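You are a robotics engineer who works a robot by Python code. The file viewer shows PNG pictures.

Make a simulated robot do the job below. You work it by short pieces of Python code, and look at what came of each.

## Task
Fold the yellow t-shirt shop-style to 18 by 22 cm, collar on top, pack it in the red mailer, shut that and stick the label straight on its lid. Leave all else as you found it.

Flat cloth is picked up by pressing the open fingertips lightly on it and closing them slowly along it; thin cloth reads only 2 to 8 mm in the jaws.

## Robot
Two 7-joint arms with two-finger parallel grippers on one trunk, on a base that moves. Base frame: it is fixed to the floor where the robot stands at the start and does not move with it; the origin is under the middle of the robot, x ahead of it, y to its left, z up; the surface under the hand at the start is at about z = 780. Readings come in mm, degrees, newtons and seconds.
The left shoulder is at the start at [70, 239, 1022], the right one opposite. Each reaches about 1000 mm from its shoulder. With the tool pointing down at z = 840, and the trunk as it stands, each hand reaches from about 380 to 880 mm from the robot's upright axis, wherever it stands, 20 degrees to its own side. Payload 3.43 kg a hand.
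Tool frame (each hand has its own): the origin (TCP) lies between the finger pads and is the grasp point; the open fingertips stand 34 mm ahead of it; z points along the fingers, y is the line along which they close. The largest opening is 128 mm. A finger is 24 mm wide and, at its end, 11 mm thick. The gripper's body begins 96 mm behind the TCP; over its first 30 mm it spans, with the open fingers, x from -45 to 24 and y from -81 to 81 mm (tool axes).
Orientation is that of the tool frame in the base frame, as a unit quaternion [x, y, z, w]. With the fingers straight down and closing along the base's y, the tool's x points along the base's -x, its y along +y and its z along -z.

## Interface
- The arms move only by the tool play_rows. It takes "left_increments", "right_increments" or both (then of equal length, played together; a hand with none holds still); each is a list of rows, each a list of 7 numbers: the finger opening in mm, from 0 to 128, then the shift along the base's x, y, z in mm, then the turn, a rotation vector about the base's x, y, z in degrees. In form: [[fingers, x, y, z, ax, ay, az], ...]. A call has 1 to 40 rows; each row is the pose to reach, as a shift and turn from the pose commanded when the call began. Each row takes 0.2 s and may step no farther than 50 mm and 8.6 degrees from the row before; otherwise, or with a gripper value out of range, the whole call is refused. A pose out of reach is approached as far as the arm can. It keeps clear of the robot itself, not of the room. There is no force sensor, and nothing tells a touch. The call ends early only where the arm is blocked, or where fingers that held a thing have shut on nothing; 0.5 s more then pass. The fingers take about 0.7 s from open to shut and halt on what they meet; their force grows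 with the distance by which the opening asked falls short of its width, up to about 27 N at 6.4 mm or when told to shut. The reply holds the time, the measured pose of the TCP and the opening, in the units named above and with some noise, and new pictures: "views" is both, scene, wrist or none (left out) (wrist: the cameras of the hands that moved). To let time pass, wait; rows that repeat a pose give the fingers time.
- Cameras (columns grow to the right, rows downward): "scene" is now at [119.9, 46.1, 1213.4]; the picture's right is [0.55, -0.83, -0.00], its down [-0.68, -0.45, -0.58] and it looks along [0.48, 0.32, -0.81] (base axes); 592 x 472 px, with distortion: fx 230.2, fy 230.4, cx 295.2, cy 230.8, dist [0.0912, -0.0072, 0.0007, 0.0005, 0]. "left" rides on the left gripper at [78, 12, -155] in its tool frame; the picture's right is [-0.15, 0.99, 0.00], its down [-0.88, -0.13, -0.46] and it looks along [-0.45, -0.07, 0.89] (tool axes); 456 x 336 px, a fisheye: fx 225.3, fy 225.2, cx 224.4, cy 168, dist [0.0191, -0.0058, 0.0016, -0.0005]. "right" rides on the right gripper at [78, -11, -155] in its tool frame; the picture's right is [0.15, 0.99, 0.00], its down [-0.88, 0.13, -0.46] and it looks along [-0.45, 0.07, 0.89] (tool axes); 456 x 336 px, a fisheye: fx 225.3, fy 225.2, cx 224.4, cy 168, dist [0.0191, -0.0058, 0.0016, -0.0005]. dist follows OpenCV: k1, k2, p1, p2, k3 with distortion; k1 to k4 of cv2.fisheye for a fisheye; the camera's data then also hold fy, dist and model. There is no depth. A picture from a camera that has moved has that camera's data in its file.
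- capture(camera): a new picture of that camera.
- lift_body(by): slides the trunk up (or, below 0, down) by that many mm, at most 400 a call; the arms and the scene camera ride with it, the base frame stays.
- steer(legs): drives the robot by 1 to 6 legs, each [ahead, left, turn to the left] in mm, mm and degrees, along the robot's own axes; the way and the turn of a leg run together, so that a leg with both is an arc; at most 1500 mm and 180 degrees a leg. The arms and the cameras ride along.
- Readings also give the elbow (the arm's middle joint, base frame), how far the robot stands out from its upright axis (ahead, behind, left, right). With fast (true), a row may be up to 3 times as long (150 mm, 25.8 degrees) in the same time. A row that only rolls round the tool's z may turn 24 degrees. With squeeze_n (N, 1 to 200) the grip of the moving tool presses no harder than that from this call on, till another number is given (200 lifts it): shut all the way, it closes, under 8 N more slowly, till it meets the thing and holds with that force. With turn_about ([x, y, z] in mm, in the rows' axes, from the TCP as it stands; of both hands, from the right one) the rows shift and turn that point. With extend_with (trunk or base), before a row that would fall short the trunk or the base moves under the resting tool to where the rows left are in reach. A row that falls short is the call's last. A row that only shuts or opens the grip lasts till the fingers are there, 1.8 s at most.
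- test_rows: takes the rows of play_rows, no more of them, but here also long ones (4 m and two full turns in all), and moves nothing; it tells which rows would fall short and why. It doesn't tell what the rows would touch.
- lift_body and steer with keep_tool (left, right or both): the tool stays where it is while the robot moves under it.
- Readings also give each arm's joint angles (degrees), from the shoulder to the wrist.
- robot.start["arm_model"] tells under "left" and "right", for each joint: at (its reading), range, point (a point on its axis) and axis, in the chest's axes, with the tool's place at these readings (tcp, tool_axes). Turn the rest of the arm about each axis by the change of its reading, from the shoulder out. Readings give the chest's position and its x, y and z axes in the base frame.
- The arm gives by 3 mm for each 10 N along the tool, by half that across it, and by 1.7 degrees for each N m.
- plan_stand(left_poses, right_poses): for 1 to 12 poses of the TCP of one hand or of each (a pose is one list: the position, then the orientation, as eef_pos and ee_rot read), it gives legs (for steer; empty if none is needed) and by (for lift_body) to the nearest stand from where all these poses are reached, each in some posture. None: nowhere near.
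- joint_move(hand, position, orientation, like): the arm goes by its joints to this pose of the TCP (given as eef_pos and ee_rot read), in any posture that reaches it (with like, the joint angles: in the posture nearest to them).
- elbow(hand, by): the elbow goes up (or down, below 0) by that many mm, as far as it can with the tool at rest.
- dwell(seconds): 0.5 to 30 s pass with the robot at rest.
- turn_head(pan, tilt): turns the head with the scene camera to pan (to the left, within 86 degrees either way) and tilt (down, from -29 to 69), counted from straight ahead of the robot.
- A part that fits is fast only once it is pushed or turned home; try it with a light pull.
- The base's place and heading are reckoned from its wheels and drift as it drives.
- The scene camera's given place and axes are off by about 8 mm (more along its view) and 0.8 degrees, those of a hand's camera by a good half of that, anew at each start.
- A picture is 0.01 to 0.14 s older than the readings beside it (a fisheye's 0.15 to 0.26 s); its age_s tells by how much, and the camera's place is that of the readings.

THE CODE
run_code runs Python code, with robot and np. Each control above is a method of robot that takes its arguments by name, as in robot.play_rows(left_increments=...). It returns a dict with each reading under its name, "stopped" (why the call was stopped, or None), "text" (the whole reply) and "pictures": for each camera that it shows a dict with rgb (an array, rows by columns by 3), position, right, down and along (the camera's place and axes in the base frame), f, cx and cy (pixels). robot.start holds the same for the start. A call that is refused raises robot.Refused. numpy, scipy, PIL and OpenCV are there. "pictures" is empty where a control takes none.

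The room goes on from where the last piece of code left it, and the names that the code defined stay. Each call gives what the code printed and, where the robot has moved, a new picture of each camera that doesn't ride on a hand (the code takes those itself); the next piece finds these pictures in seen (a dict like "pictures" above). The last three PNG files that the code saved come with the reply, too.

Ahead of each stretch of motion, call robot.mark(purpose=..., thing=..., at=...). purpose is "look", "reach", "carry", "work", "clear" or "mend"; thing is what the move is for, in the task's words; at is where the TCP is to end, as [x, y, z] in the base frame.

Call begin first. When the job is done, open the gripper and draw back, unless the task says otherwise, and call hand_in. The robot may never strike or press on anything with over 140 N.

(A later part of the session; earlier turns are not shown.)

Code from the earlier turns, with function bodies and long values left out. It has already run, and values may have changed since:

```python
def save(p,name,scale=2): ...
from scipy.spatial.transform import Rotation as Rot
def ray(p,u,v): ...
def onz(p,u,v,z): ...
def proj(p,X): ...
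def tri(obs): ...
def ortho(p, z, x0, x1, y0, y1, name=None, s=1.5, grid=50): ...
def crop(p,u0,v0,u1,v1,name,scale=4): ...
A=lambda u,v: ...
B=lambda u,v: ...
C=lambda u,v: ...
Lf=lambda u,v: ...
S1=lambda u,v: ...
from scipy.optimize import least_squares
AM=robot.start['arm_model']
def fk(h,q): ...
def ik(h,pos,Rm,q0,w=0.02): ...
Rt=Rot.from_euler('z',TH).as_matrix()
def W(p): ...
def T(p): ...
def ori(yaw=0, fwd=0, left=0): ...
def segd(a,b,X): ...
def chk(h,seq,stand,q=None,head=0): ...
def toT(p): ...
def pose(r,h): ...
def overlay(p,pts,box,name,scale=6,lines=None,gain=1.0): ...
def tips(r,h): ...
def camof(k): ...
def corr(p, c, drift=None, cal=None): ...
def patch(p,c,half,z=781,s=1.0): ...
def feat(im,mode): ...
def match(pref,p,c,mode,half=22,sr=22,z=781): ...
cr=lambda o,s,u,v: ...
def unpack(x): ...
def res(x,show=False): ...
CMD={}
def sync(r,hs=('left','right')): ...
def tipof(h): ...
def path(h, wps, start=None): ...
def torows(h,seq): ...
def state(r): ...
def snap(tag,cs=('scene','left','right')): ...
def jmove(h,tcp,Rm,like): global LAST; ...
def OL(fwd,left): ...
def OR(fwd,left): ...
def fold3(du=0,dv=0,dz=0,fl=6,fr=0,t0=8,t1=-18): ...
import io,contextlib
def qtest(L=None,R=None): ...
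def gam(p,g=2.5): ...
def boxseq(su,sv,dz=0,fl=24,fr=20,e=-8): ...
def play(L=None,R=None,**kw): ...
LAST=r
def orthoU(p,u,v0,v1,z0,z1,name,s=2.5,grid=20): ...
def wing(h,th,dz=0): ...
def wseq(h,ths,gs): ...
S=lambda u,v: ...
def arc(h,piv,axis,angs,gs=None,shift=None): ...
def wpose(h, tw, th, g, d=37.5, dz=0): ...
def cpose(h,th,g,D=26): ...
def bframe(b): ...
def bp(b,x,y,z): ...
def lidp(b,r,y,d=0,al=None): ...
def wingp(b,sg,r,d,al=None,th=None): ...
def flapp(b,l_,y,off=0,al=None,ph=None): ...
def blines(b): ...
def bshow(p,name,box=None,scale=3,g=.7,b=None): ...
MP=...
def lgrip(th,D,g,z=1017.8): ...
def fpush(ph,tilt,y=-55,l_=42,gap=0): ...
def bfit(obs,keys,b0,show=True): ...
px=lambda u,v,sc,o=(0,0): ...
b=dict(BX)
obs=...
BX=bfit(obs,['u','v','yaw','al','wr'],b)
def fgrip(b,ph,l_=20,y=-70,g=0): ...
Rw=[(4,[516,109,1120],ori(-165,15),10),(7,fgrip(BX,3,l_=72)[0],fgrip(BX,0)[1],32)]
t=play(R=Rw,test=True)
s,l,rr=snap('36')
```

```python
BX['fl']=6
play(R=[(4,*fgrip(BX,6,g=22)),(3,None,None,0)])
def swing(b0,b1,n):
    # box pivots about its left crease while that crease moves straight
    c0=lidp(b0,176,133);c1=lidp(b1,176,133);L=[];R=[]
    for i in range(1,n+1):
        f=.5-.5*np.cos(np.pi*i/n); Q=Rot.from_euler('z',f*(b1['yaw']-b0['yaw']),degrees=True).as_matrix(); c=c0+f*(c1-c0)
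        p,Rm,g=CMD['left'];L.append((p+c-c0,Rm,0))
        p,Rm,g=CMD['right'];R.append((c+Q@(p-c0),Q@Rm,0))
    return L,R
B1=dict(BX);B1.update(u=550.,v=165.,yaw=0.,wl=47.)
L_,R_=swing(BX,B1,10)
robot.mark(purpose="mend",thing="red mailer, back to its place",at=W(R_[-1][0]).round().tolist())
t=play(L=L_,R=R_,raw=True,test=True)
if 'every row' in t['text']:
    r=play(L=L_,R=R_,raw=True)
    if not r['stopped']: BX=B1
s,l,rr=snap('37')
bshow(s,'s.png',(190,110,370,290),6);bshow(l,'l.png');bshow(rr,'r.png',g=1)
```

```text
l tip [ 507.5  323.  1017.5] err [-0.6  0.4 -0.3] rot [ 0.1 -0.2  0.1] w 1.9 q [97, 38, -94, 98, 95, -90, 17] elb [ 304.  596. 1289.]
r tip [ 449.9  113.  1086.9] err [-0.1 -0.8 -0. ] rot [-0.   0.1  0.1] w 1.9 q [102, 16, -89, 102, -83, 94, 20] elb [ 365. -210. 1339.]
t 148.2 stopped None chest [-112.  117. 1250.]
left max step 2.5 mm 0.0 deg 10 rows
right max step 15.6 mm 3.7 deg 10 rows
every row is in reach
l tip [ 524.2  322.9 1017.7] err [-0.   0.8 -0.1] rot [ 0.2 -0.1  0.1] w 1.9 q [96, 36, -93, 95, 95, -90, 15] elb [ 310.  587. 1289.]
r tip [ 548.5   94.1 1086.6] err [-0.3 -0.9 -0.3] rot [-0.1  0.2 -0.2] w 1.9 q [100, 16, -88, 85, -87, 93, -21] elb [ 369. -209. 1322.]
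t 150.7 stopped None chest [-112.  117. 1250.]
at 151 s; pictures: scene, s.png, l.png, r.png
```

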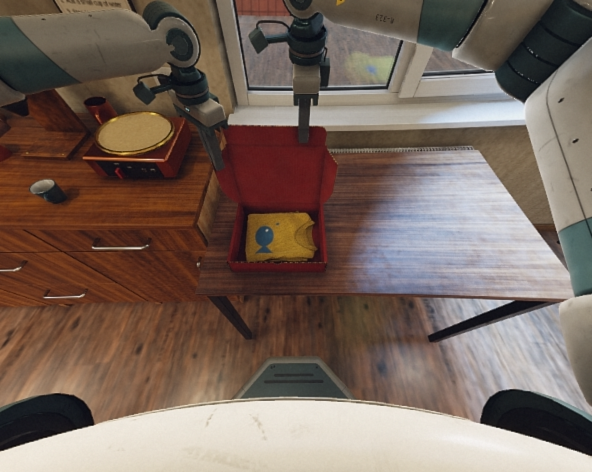

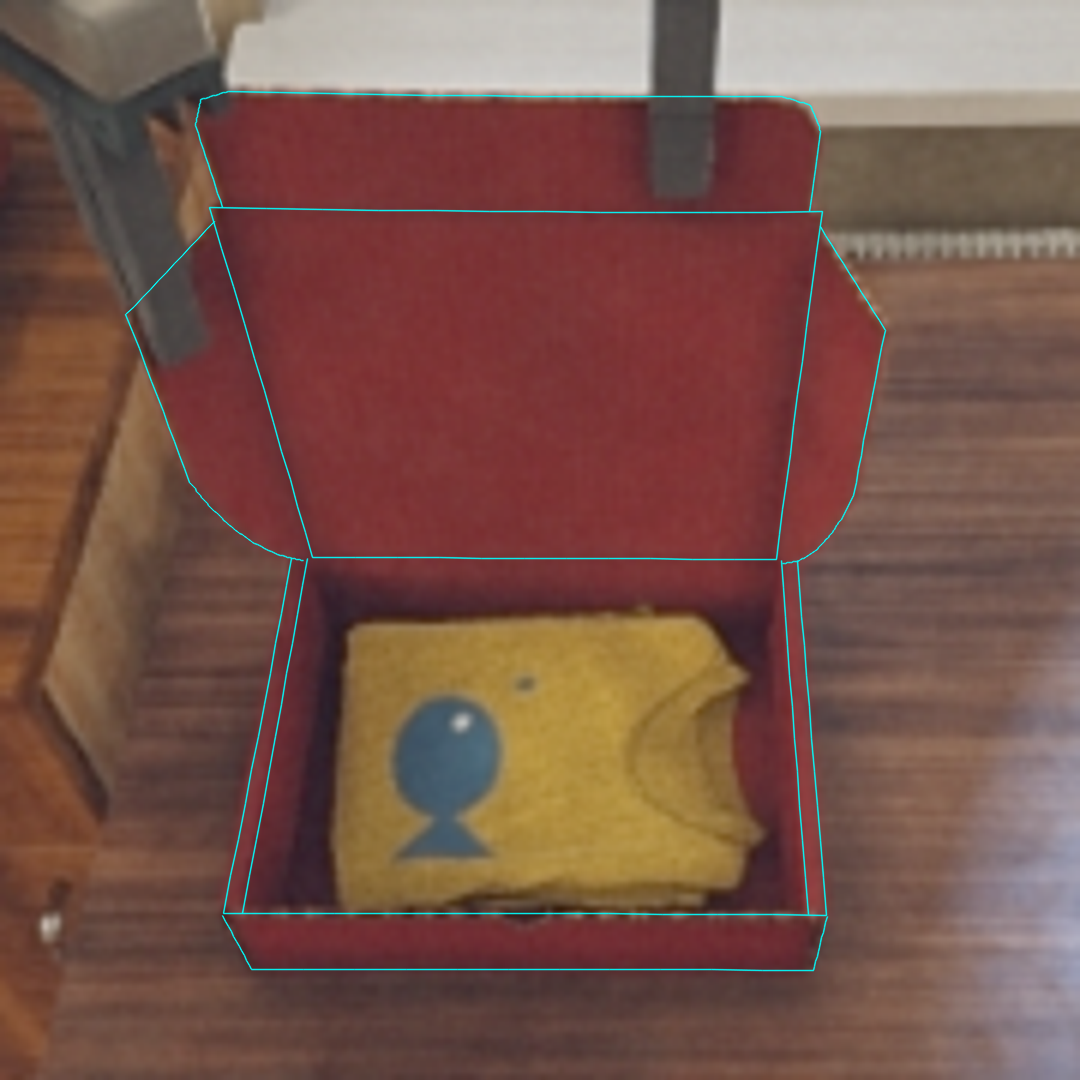

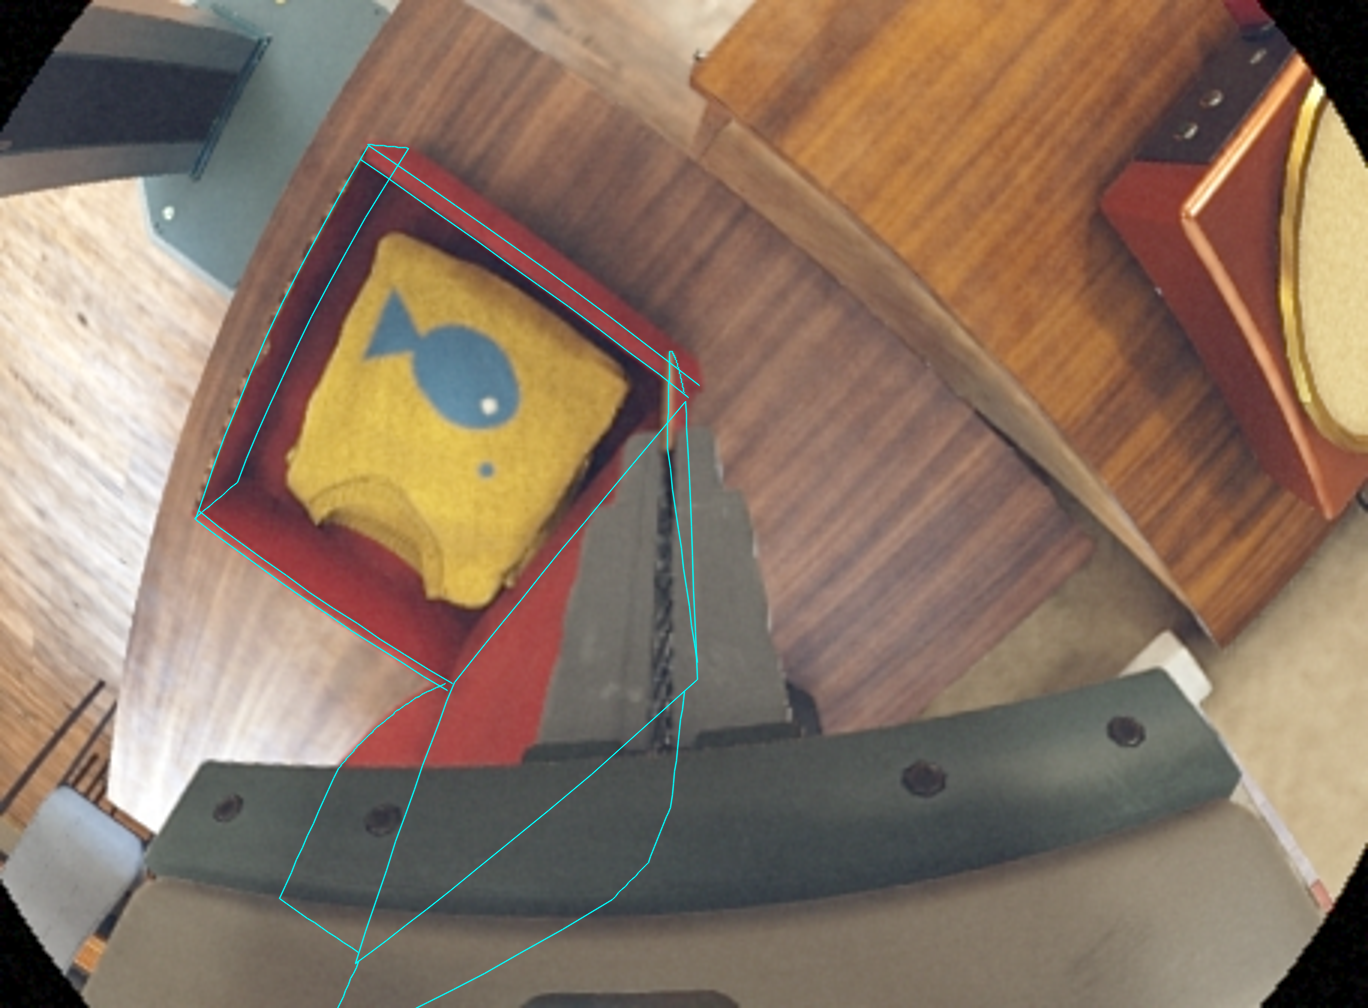

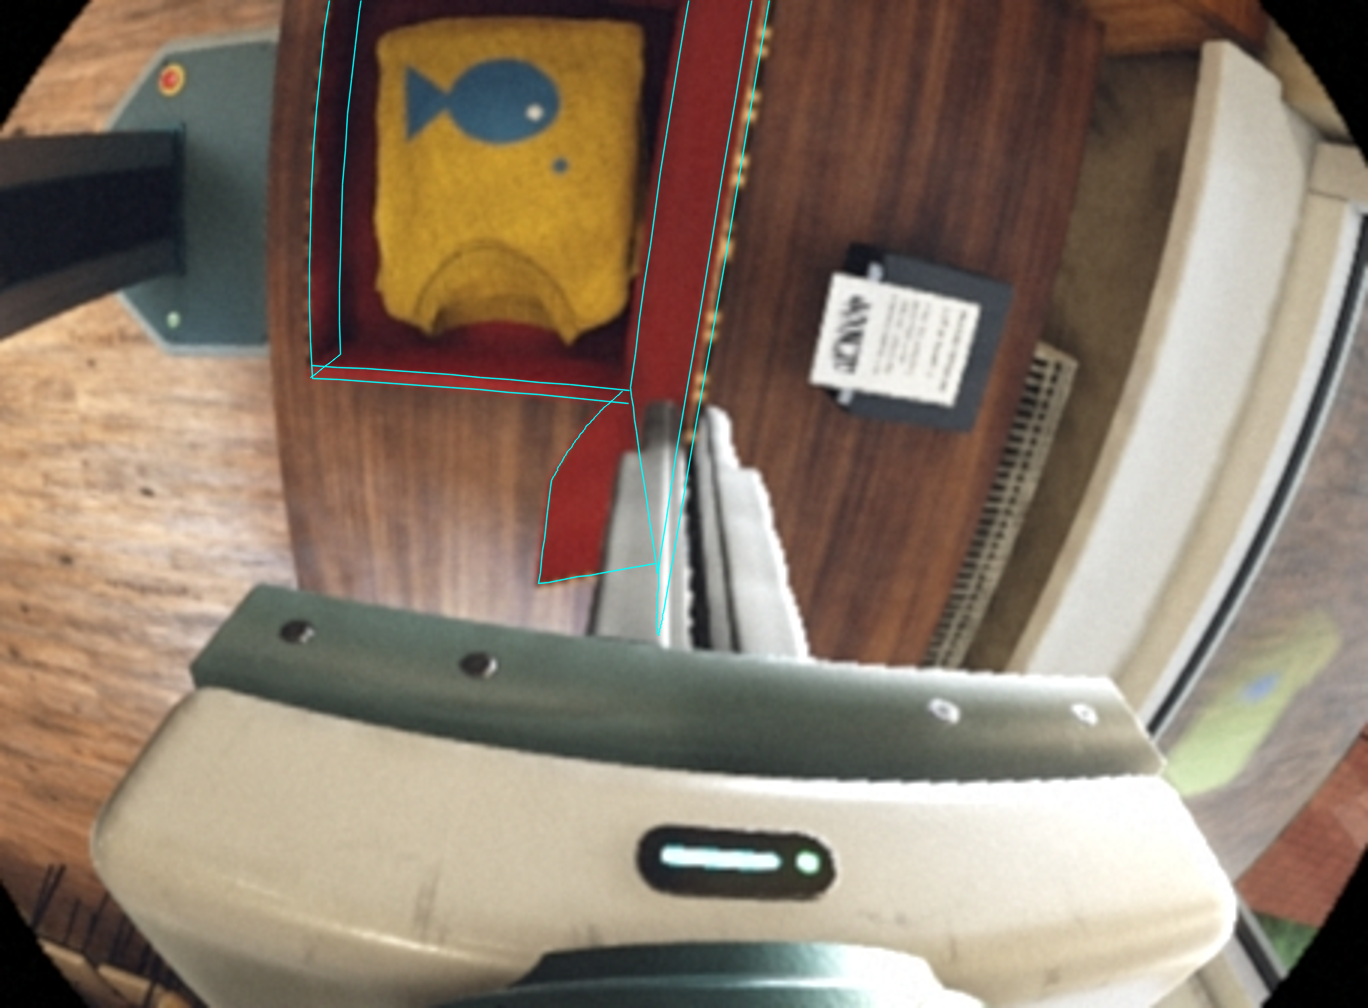

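```python
PV=lidp(BX,225,-70);print(PV)
for tot in(110,104,98,90,82):
    an=list(np.linspace(0,tot,15)[1:])
    Rs=arc('right',PV,[0,-1,0],an,[0]*14)
    with contextlib.redirect_stdout(io.StringIO()): t=play(R=Rs,raw=True,test=True)
    print(tot,t['text'][:330])
    if 'every row' in t['text']: break
```

```text
[ 550.84797189   95.         1066.99840209]
110 right hand would fall short: row 12, 13, 14 (row 12: joint 3, 5, 6 at its end (1 is at the shoulder); short by 8.0 mm and 8.0 degrees; another posture of the arm reaches the last pose; with extend_with the robot looks for a place from which the rows are in reach)
104 right hand would fall short: row 12, 13, 14 (row 12: joint 3, 5, 6 at its end (1 is at the shoulder); short by 3.0 mm and 3.0 degrees; another posture of the arm reaches the last pose; with extend_with the robot looks for a place from which the rows are in reach)
98 right hand would fall short: row 13, 14 (row 13: joint 3, 5, 6 at its end (1 is at the shoulder); short by 5.0 mm and 5.0 degrees; another posture of the arm reaches the last pose; with extend_with the robot looks for a place from which the rows are in reach)
90 right hand would fall short: row 14 (row 14: joint 3, 5, 6 at its end (1 is at the shoulder); short by 4.0 mm and 4.0 degrees; another posture of the arm reaches the last pose; with extend_with the robot looks for a place from which the rows are in reach)
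82 every row is in reach
at 151 s; pictures: scene
```

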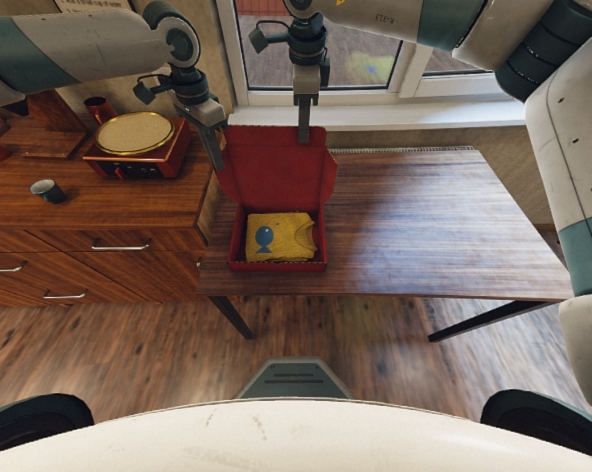

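```python
ST=T(LAST['chest position']);Rh=Rt.T@np.array(LAST['chest axes']).T
def ik_sw(h,tcp,Rm,q0,ez,ST=ST):
    m=AM[h]
    def f(q):
        p,R,pts=fk(h,q)
        return np.r_[p-Rh.T@(tcp-ST),np.degrees(Rot.from_matrix(R@(Rh.T@Rm).T).as_rotvec())*4,0.2*((Rh@pts[3]+ST)[2]-ez),0.002*(q-q0)]
    so=least_squares(f,q0);return so.x,np.linalg.norm(so.fun[:6]),(Rh@fk(h,so.x)[2][3]+ST)
for ez0,ez1 in((1322,1200),(1200,1050),(1150,950),(1100,900)):
    q=np.array(LAST['right_joint angles']);print(ez0,ez1)
    for a in(0,15,30,45,60,75,90,100,110):
        p,Rm,_=arc('right',PV,[0,-1,0],[a])[0]
        q,e,el=ik_sw('right',p,Rm,q,ez0+(ez1-ez0)*a/110)
        if a in(0,30,60,90,110): print('  ',a,q.round(),round(e,1),el.round())
```

```text
1322 1200
   0 [100.  16. -89.  84. -86.  93. -21.] 0.0 [ 372. -207. 1322.]
   30 [  95.   21.  -88.  113. -120.   93.    2.] 0.0 [ 368. -243. 1289.]
   60 [  92.   18. -104.  128. -158.  104.   19.] 0.0 [ 375. -224. 1255.]
   90 [  89.    9. -128.  123. -192.  120.   33.] 0.0 [ 384. -161. 1222.]
   110 [  87.    0. -143.  109. -202.  131.   42.] 0.0 [ 383. -101. 1200.]
1200 1050
   0 [  81.   10.  -58.   84. -110.  117.  -25.] 0.0 [ 381. -170. 1200.]
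   30 [  76.   16.  -64.  113. -134.  113.  -13.] 0.0 [ 368. -211. 1159.]
   60 [  71.   19.  -81.  128. -172.  111.   -5.] 0.0 [ 352. -230. 1118.]
   90 [  66.   19. -102.  123. -215.  108.    2.] 0.0 [ 335. -233. 1077.]
   110 [  63.   18. -110.  109. -238.  106.   10.] 0.0 [ 324. -223. 1050.]
1150 950
   0 [  73.    4.  -44.   84. -124.  127.  -31.] 0.0 [ 375. -130. 1150.]
   30 [  66.   10.  -52.  113. -145.  121.  -25.] 0.0 [ 355. -171. 1095.]
   60 [  59.   16.  -68.  128. -181.  111.  -21.] 0.0 [ 323. -208. 1041.]
   90 [  50.   20.  -84.  123. -224.   95.  -13.] 0.0 [ 276. -239.  986.]
   110 [  43.   20.  -85.  109. -251.   85.   -0.] 0.0 [ 242. -240.  950.]
1100 900
   0 [  65.   -8.  -24.   84. -154.  140.  -50.] 0.0 [ 352.  -48. 1100.]
   30 [  58.    3.  -41.  113. -159.  128.  -39.] 0.0 [ 335. -120. 1045.]
   60 [  50.   12.  -59.  128. -188.  111.  -33.] 0.0 [ 295. -181.  991.]
   90 [  40.   18.  -73.  123. -228.   87.  -21.] 0.0 [ 232. -226.  936.]
   110 [  32.   18.  -70.  109. -257.   72.   -4.] 0.0 [ 185. -224.  900.]
at 151 s; pictures: none, as the robot has not moved
```

```python
robot.mark(purpose="work",thing="red mailer, crease the lid's front flap",at=W([497,95,1067]).round().tolist())
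an=[3,9,16,23,30,37,44,51,58,65,71,77,81,84]
Rs=arc('right',PV,[0,-1,0],an,[0]*14)
t=play(R=Rs,raw=True,test=True)
if 'every row' in t['text']:
    r=play(R=Rs,raw=True)
    if not r['stopped']: BX['fl']=90
s,l,rr=snap('38')
bshow(s,'s.png',(190,110,370,290),6);bshow(l,'l.png');bshow(rr,'r.png',g=1)
```

```text
right max step 6.6 mm 7.0 deg 14 rows
every row is in reach
l tip [ 524.4  323.3 1017.1] err [ 0.2  1.2 -0.7] rot [ 0.1 -0.8 -0. ] w 2.2 q [96, 37, -93, 95, 94, -90, 15] elb [ 309.  588. 1288.]
r tip [ 530.6   95.6 1068.9] err [-0.3  0.6  1.9] rot [ 0.2 -0.1 -0.1] w 1.9 q [107, -6, -144, 126, -164, 115, 63] elb [ 366.  -59. 1351.]
t 153.9 stopped None chest [-113.  118. 1250.]
at 154 s; pictures: scene, s.png, l.png, r.png
```

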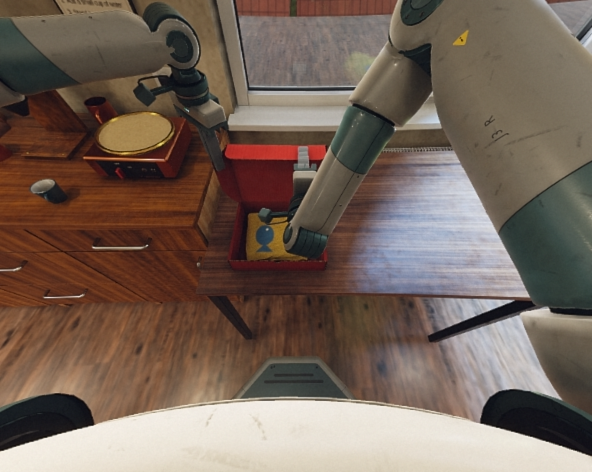

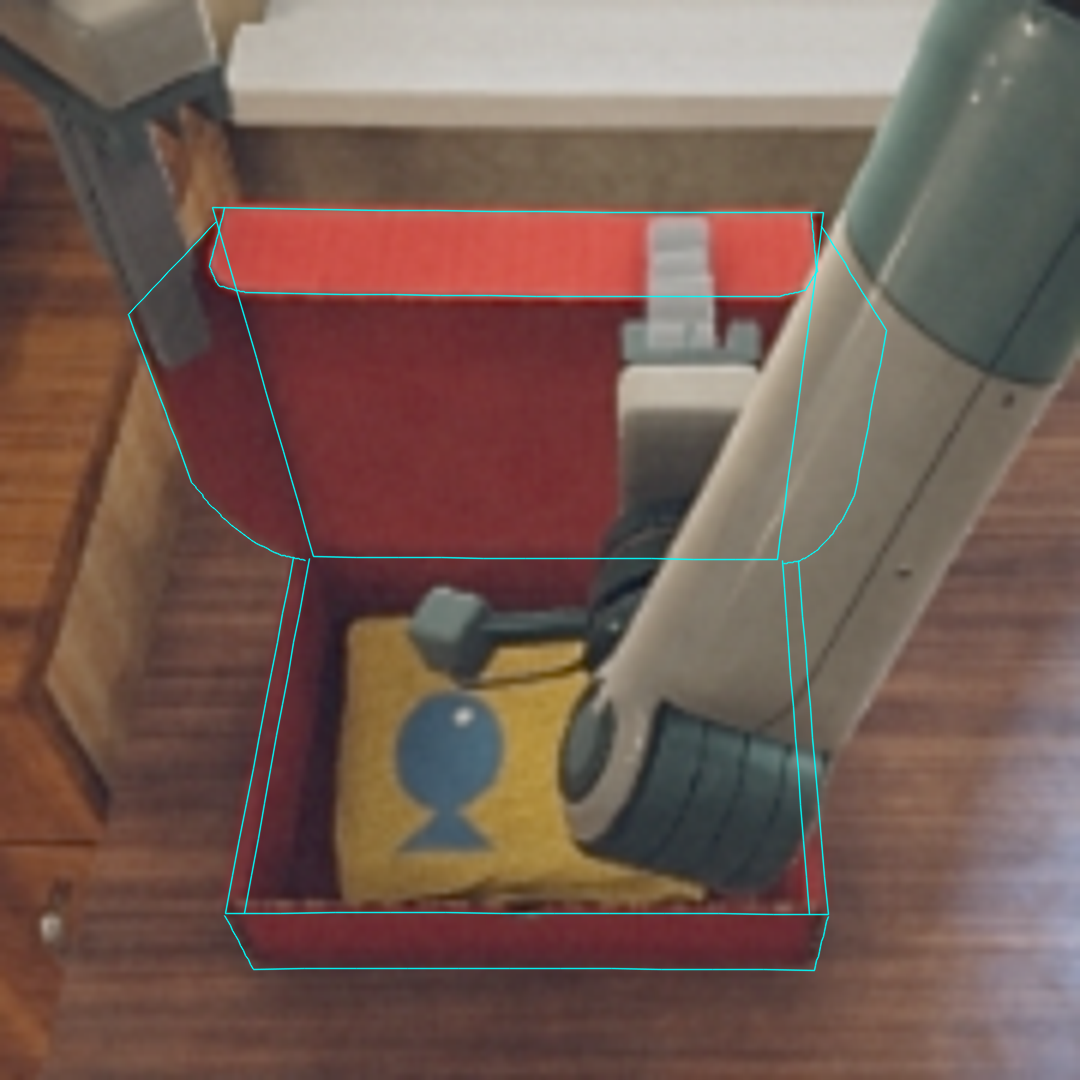

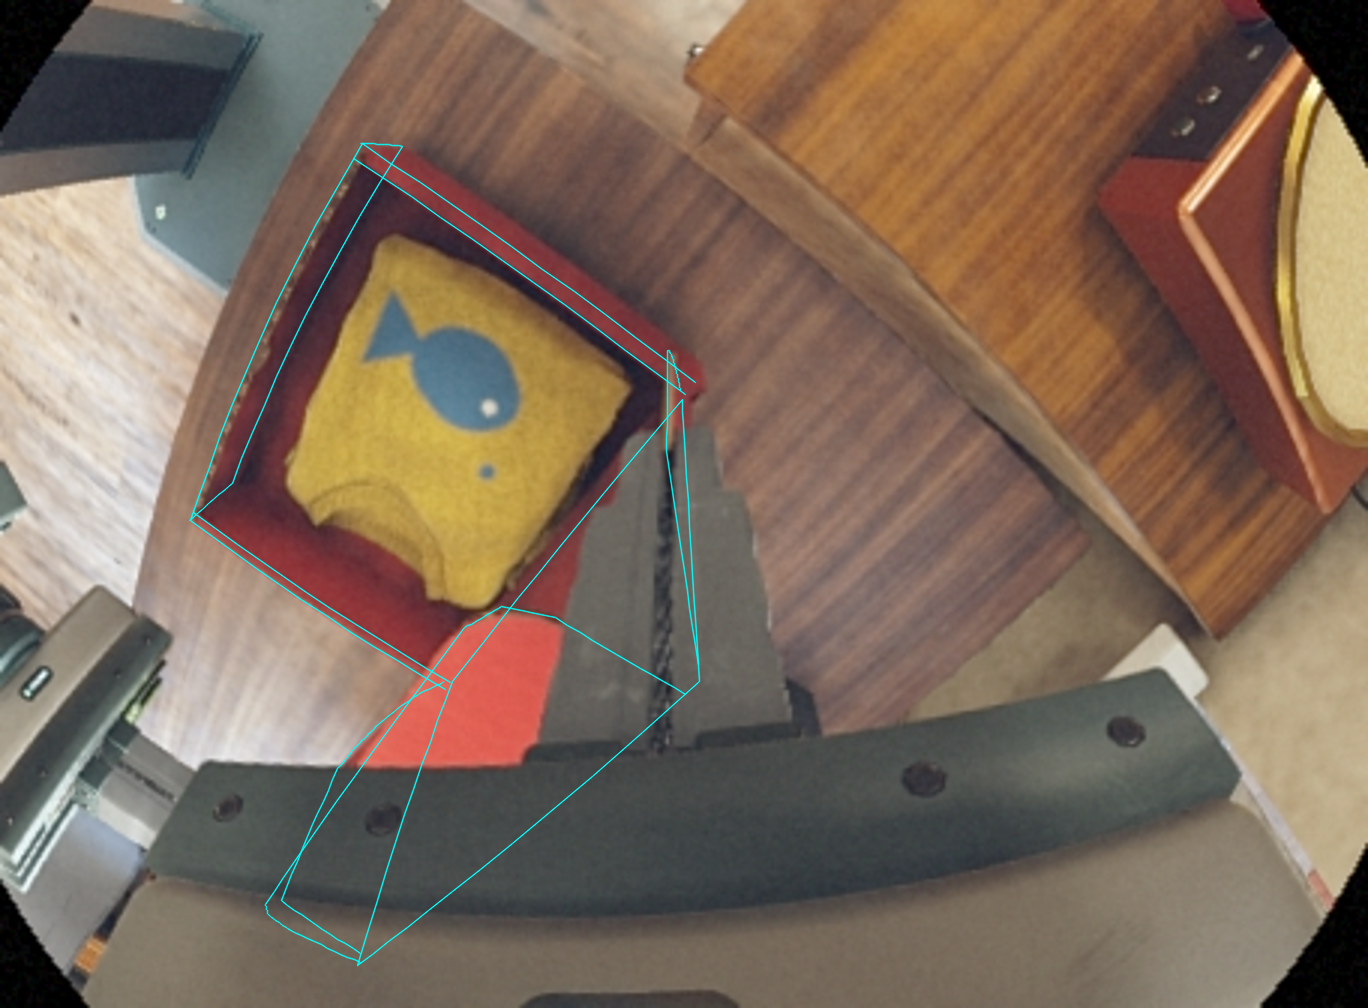

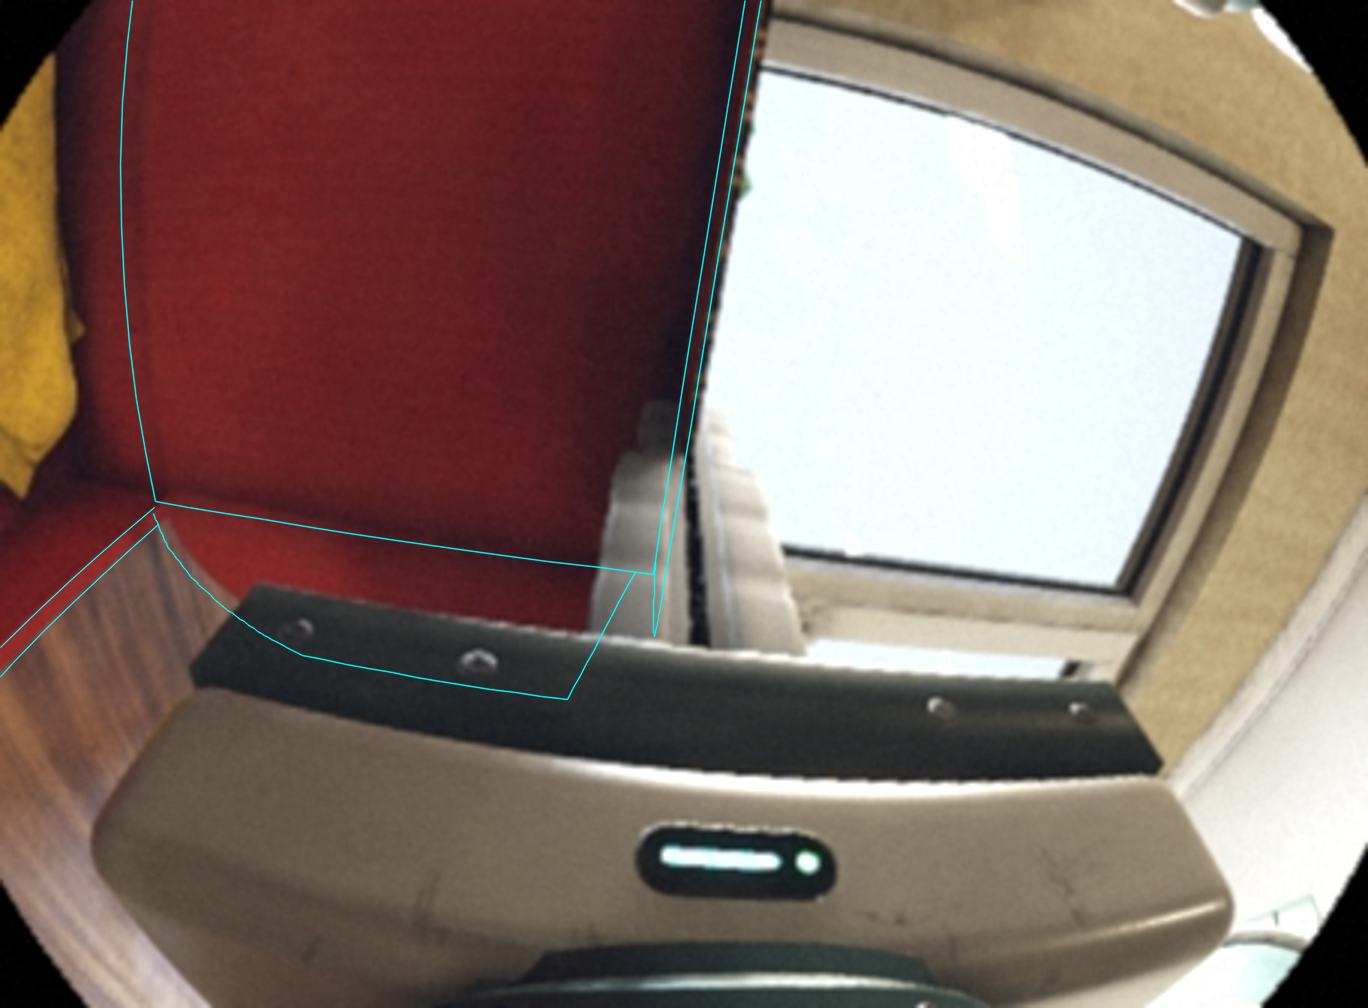

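```python
def spose(b,sg,al,yc,r=172,dc=32,lean=20,fwd=0,dz=0):
    # closed fingertips with their inner edge at lateral place yc, against the wing
    R=Rot.from_euler('z',b['yaw'],degrees=True).as_matrix()@ori(-90,fwd,-sg*lean)
    c=lidp(b,r,sg*yc,dc,al)+sg*12*R[:,0]+[0,0,dz]
    return c,R,0
BX['u']=551.5
robot.mark(purpose="clear",thing="red mailer, front flap",at=W([468,95,1137]).round().tolist())
Rs=arc('right',PV,[0,-1,0],[-5,-13,-21,-29,-36],[0,0,0,12,26])
play(R=Rs,raw=True)
robot.mark(purpose="reach",thing="red mailer, outside of the lid's wings",at=W(spose(BX,-1,90,163,dc=27)[0]+[0,-12,32]).round().tolist())
Rw=[(3,flapp(BX,78,-72,ph=54),ori(-90,48),26),(6,[492,-12,1095],ori(-90,14,14),10),(4,*spose(BX,-1,90,163,dc=27))]
t=play(R=Rw,test=True)
if 'every row' in t['text']: play(R=Rw)
s,l,rr=snap('39')
BX['fl']=48
bshow(s,'s.png',(190,110,370,290),6);bshow(l,'l.png');bshow(rr,'r.png',g=1)
```

```text
l tip [ 524.2  323.3 1017.5] err [-0.   1.1 -0.3] rot [ 0.4 -0.2  0.1] w 1.9 q [96, 36, -93, 95, 94, -90, 15] elb [ 310.  587. 1289.]
r tip [ 533.8   94.9 1078.8] err [-0.9 -0.1 -0. ] rot [-0.1 -0.1  0.3] w 26.4 q [123, 8, -129, 126, -133, 72, 42] elb [ 324. -157. 1467.]
t 155.6 stopped None chest [-112.  117. 1250.]
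right max step 31.5 mm 6.1 deg 13 rows
every row is in reach
l tip [ 524.2  322.4 1017.5] err [-0.   0.2 -0.3] rot [ 0.5 -0.1  0.1] w 1.9 q [96, 36, -93, 95, 95, -90, 15] elb [ 310.  587. 1288.]
r tip [ 524.1   -9.9 1010. ] err [-0.4 -0.6  0.1] rot [ 0.1  0.  -0. ] w 0.0 q [110, 36, -119, 96, -61, 56, -42] elb [ 303. -346. 1363.]
t 159.8 stopped None chest [-112.  116. 1250.]
at 160 s; pictures: scene, s.png, l.png, r.png
```

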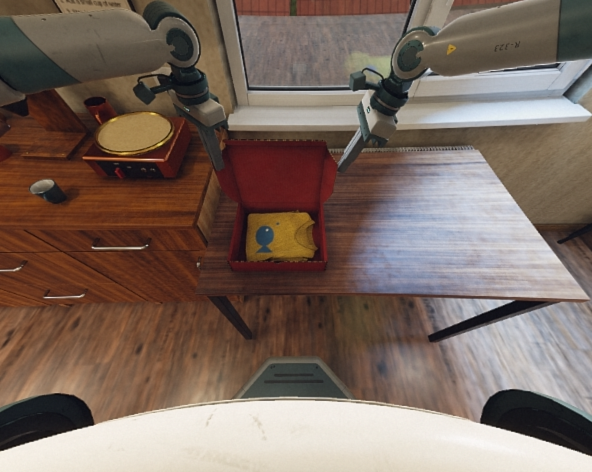

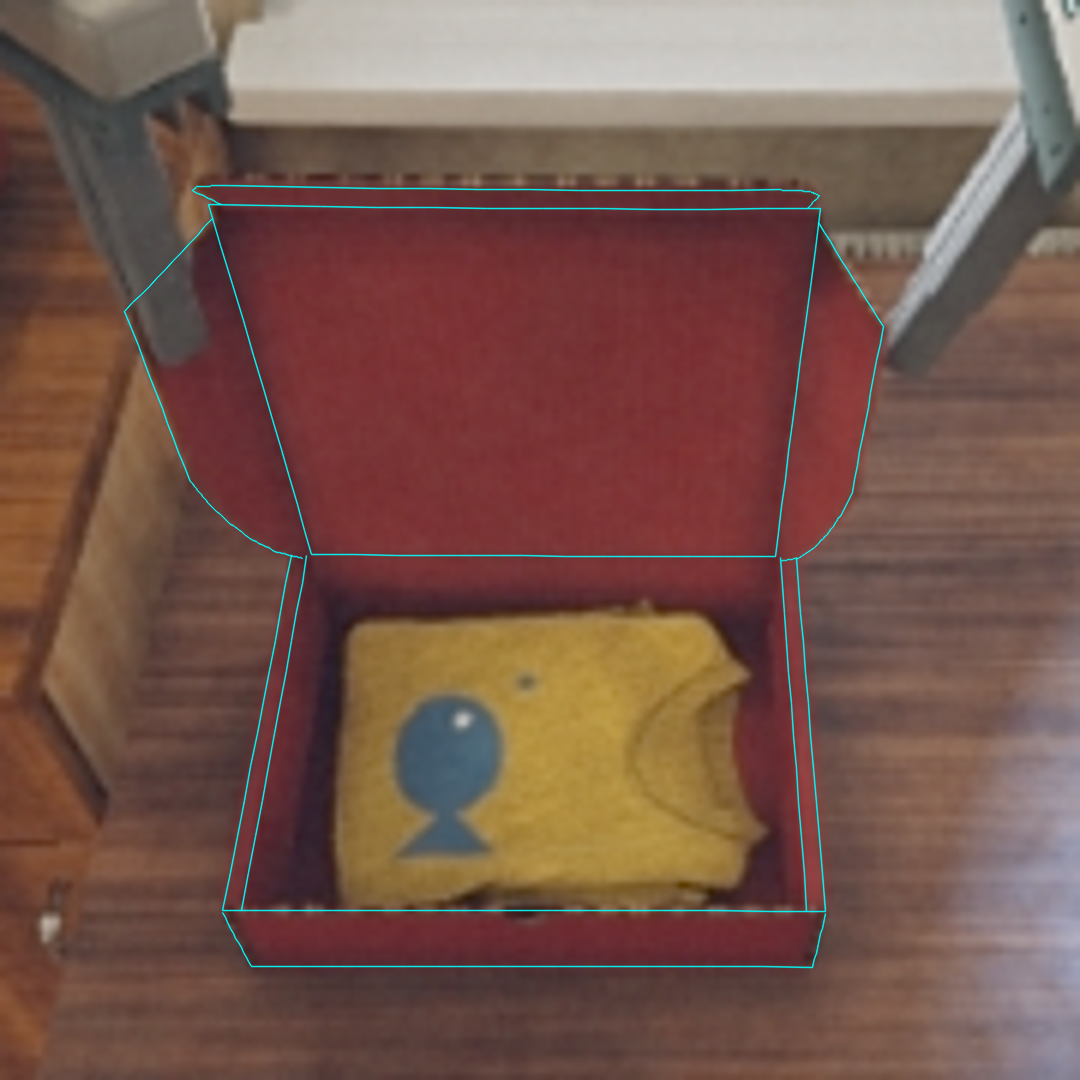

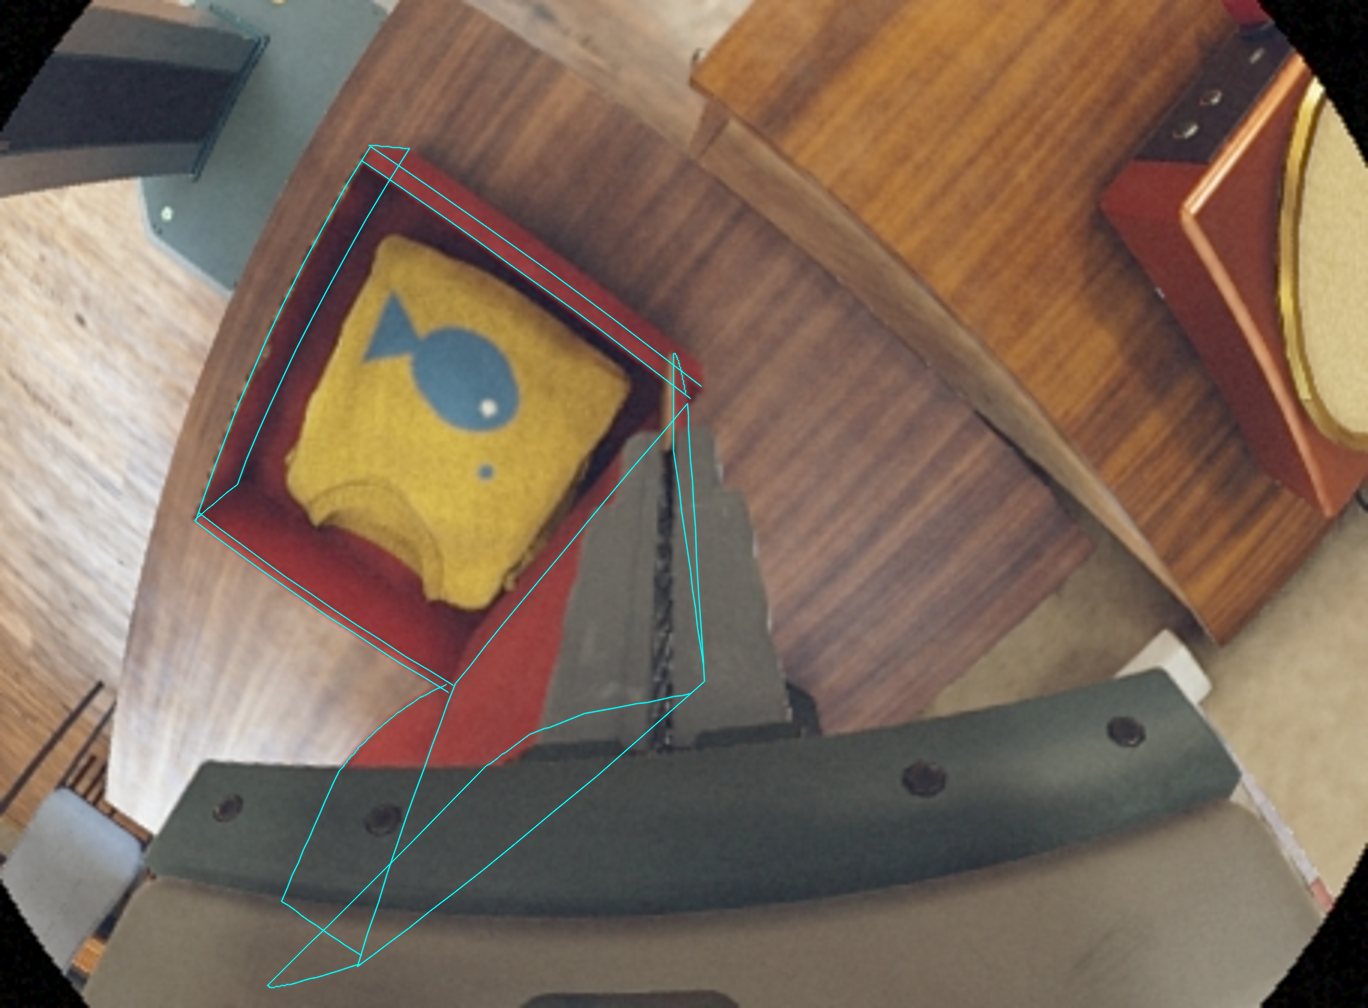

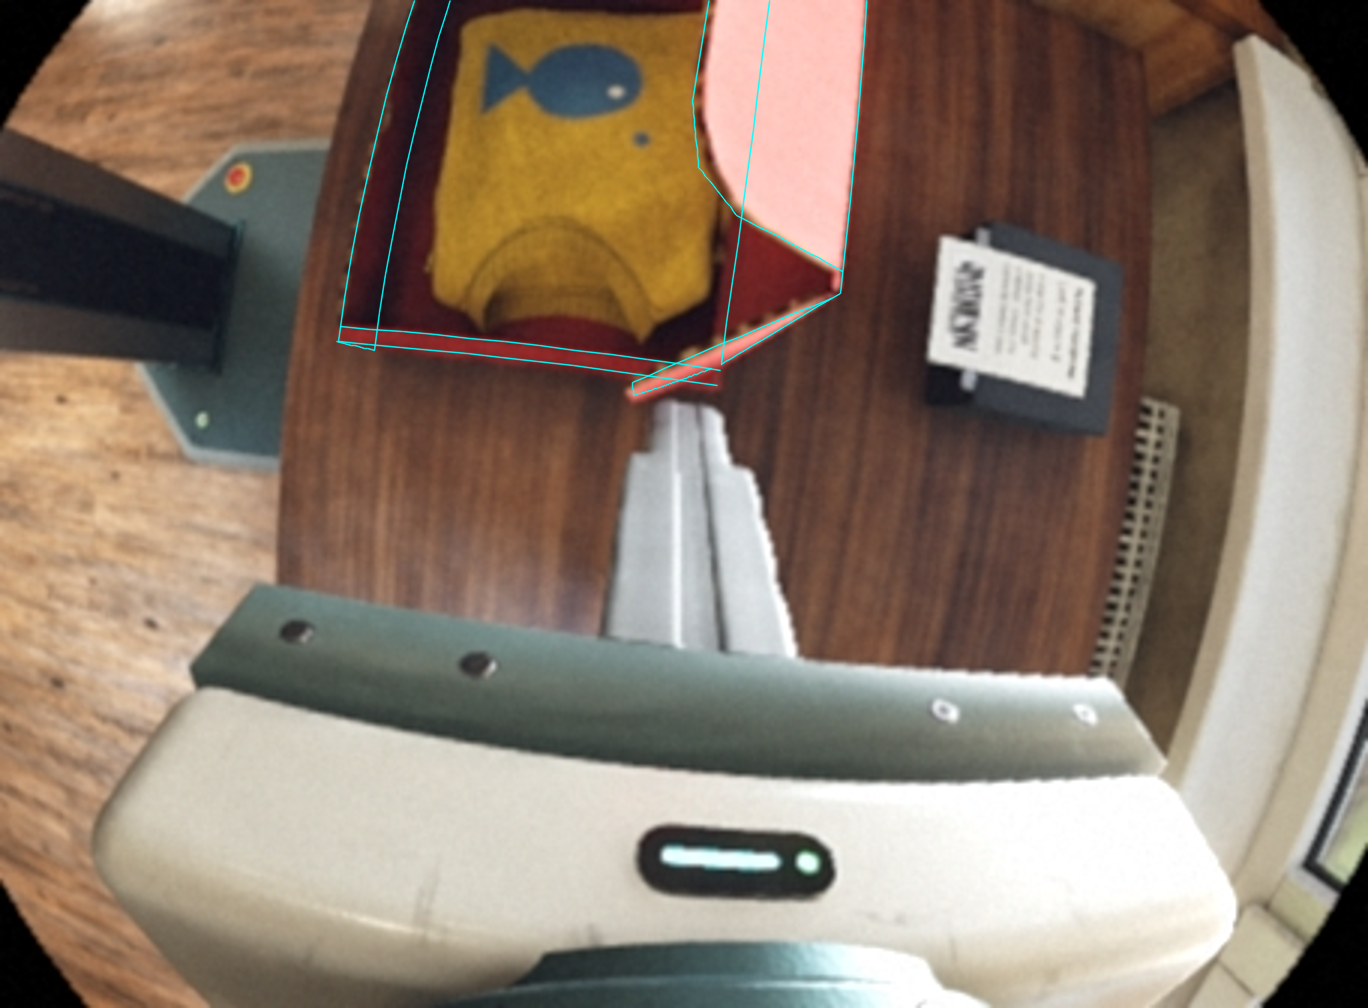

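```python
BX.update(fl=44,wr=58)
robot.mark(purpose="reach",thing="red mailer, outside of the lid's left wing",at=W(spose(BX,1,90,169,dc=25)[0]+[0,12,32]).round().tolist())
Lw=[(1,None,None,22),(3,[521,324,1066],None,22),(4,[524,352,1066],ori(-70,0,-10),8),(4,*spose(BX,1,90,169,dc=25))]
t=play(L=Lw,test=True)
if 'every row' in t['text']: play(L=Lw)
s,l,rr=snap('40')
BX['wl']=53
bshow(s,'s.png',(190,110,370,290),6);bshow(l,'l.png');bshow(rr,'r.png',g=1)
```

```text
left max step 23.3 mm 7.2 deg 12 rows
every row is in reach
l tip [ 526.6  345.3 1009.8] err [ 0.1  0.  -0.1] rot [ 0.1 -0.  -0. ] w 0.0 q [88, 47, -84, 93, 103, -80, -46] elb [ 261.  652. 1242.]
r tip [ 524.1   -9.5 1010.1] err [-0.4 -0.2  0.2] rot [ 0.1  0.  -0. ] w 0.0 q [110, 36, -119, 96, -61, 56, -42] elb [ 303. -346. 1362.]
t 163.1 stopped None chest [-112.  116. 1249.]
at 163 s; pictures: scene, s.png, l.png, r.png
```

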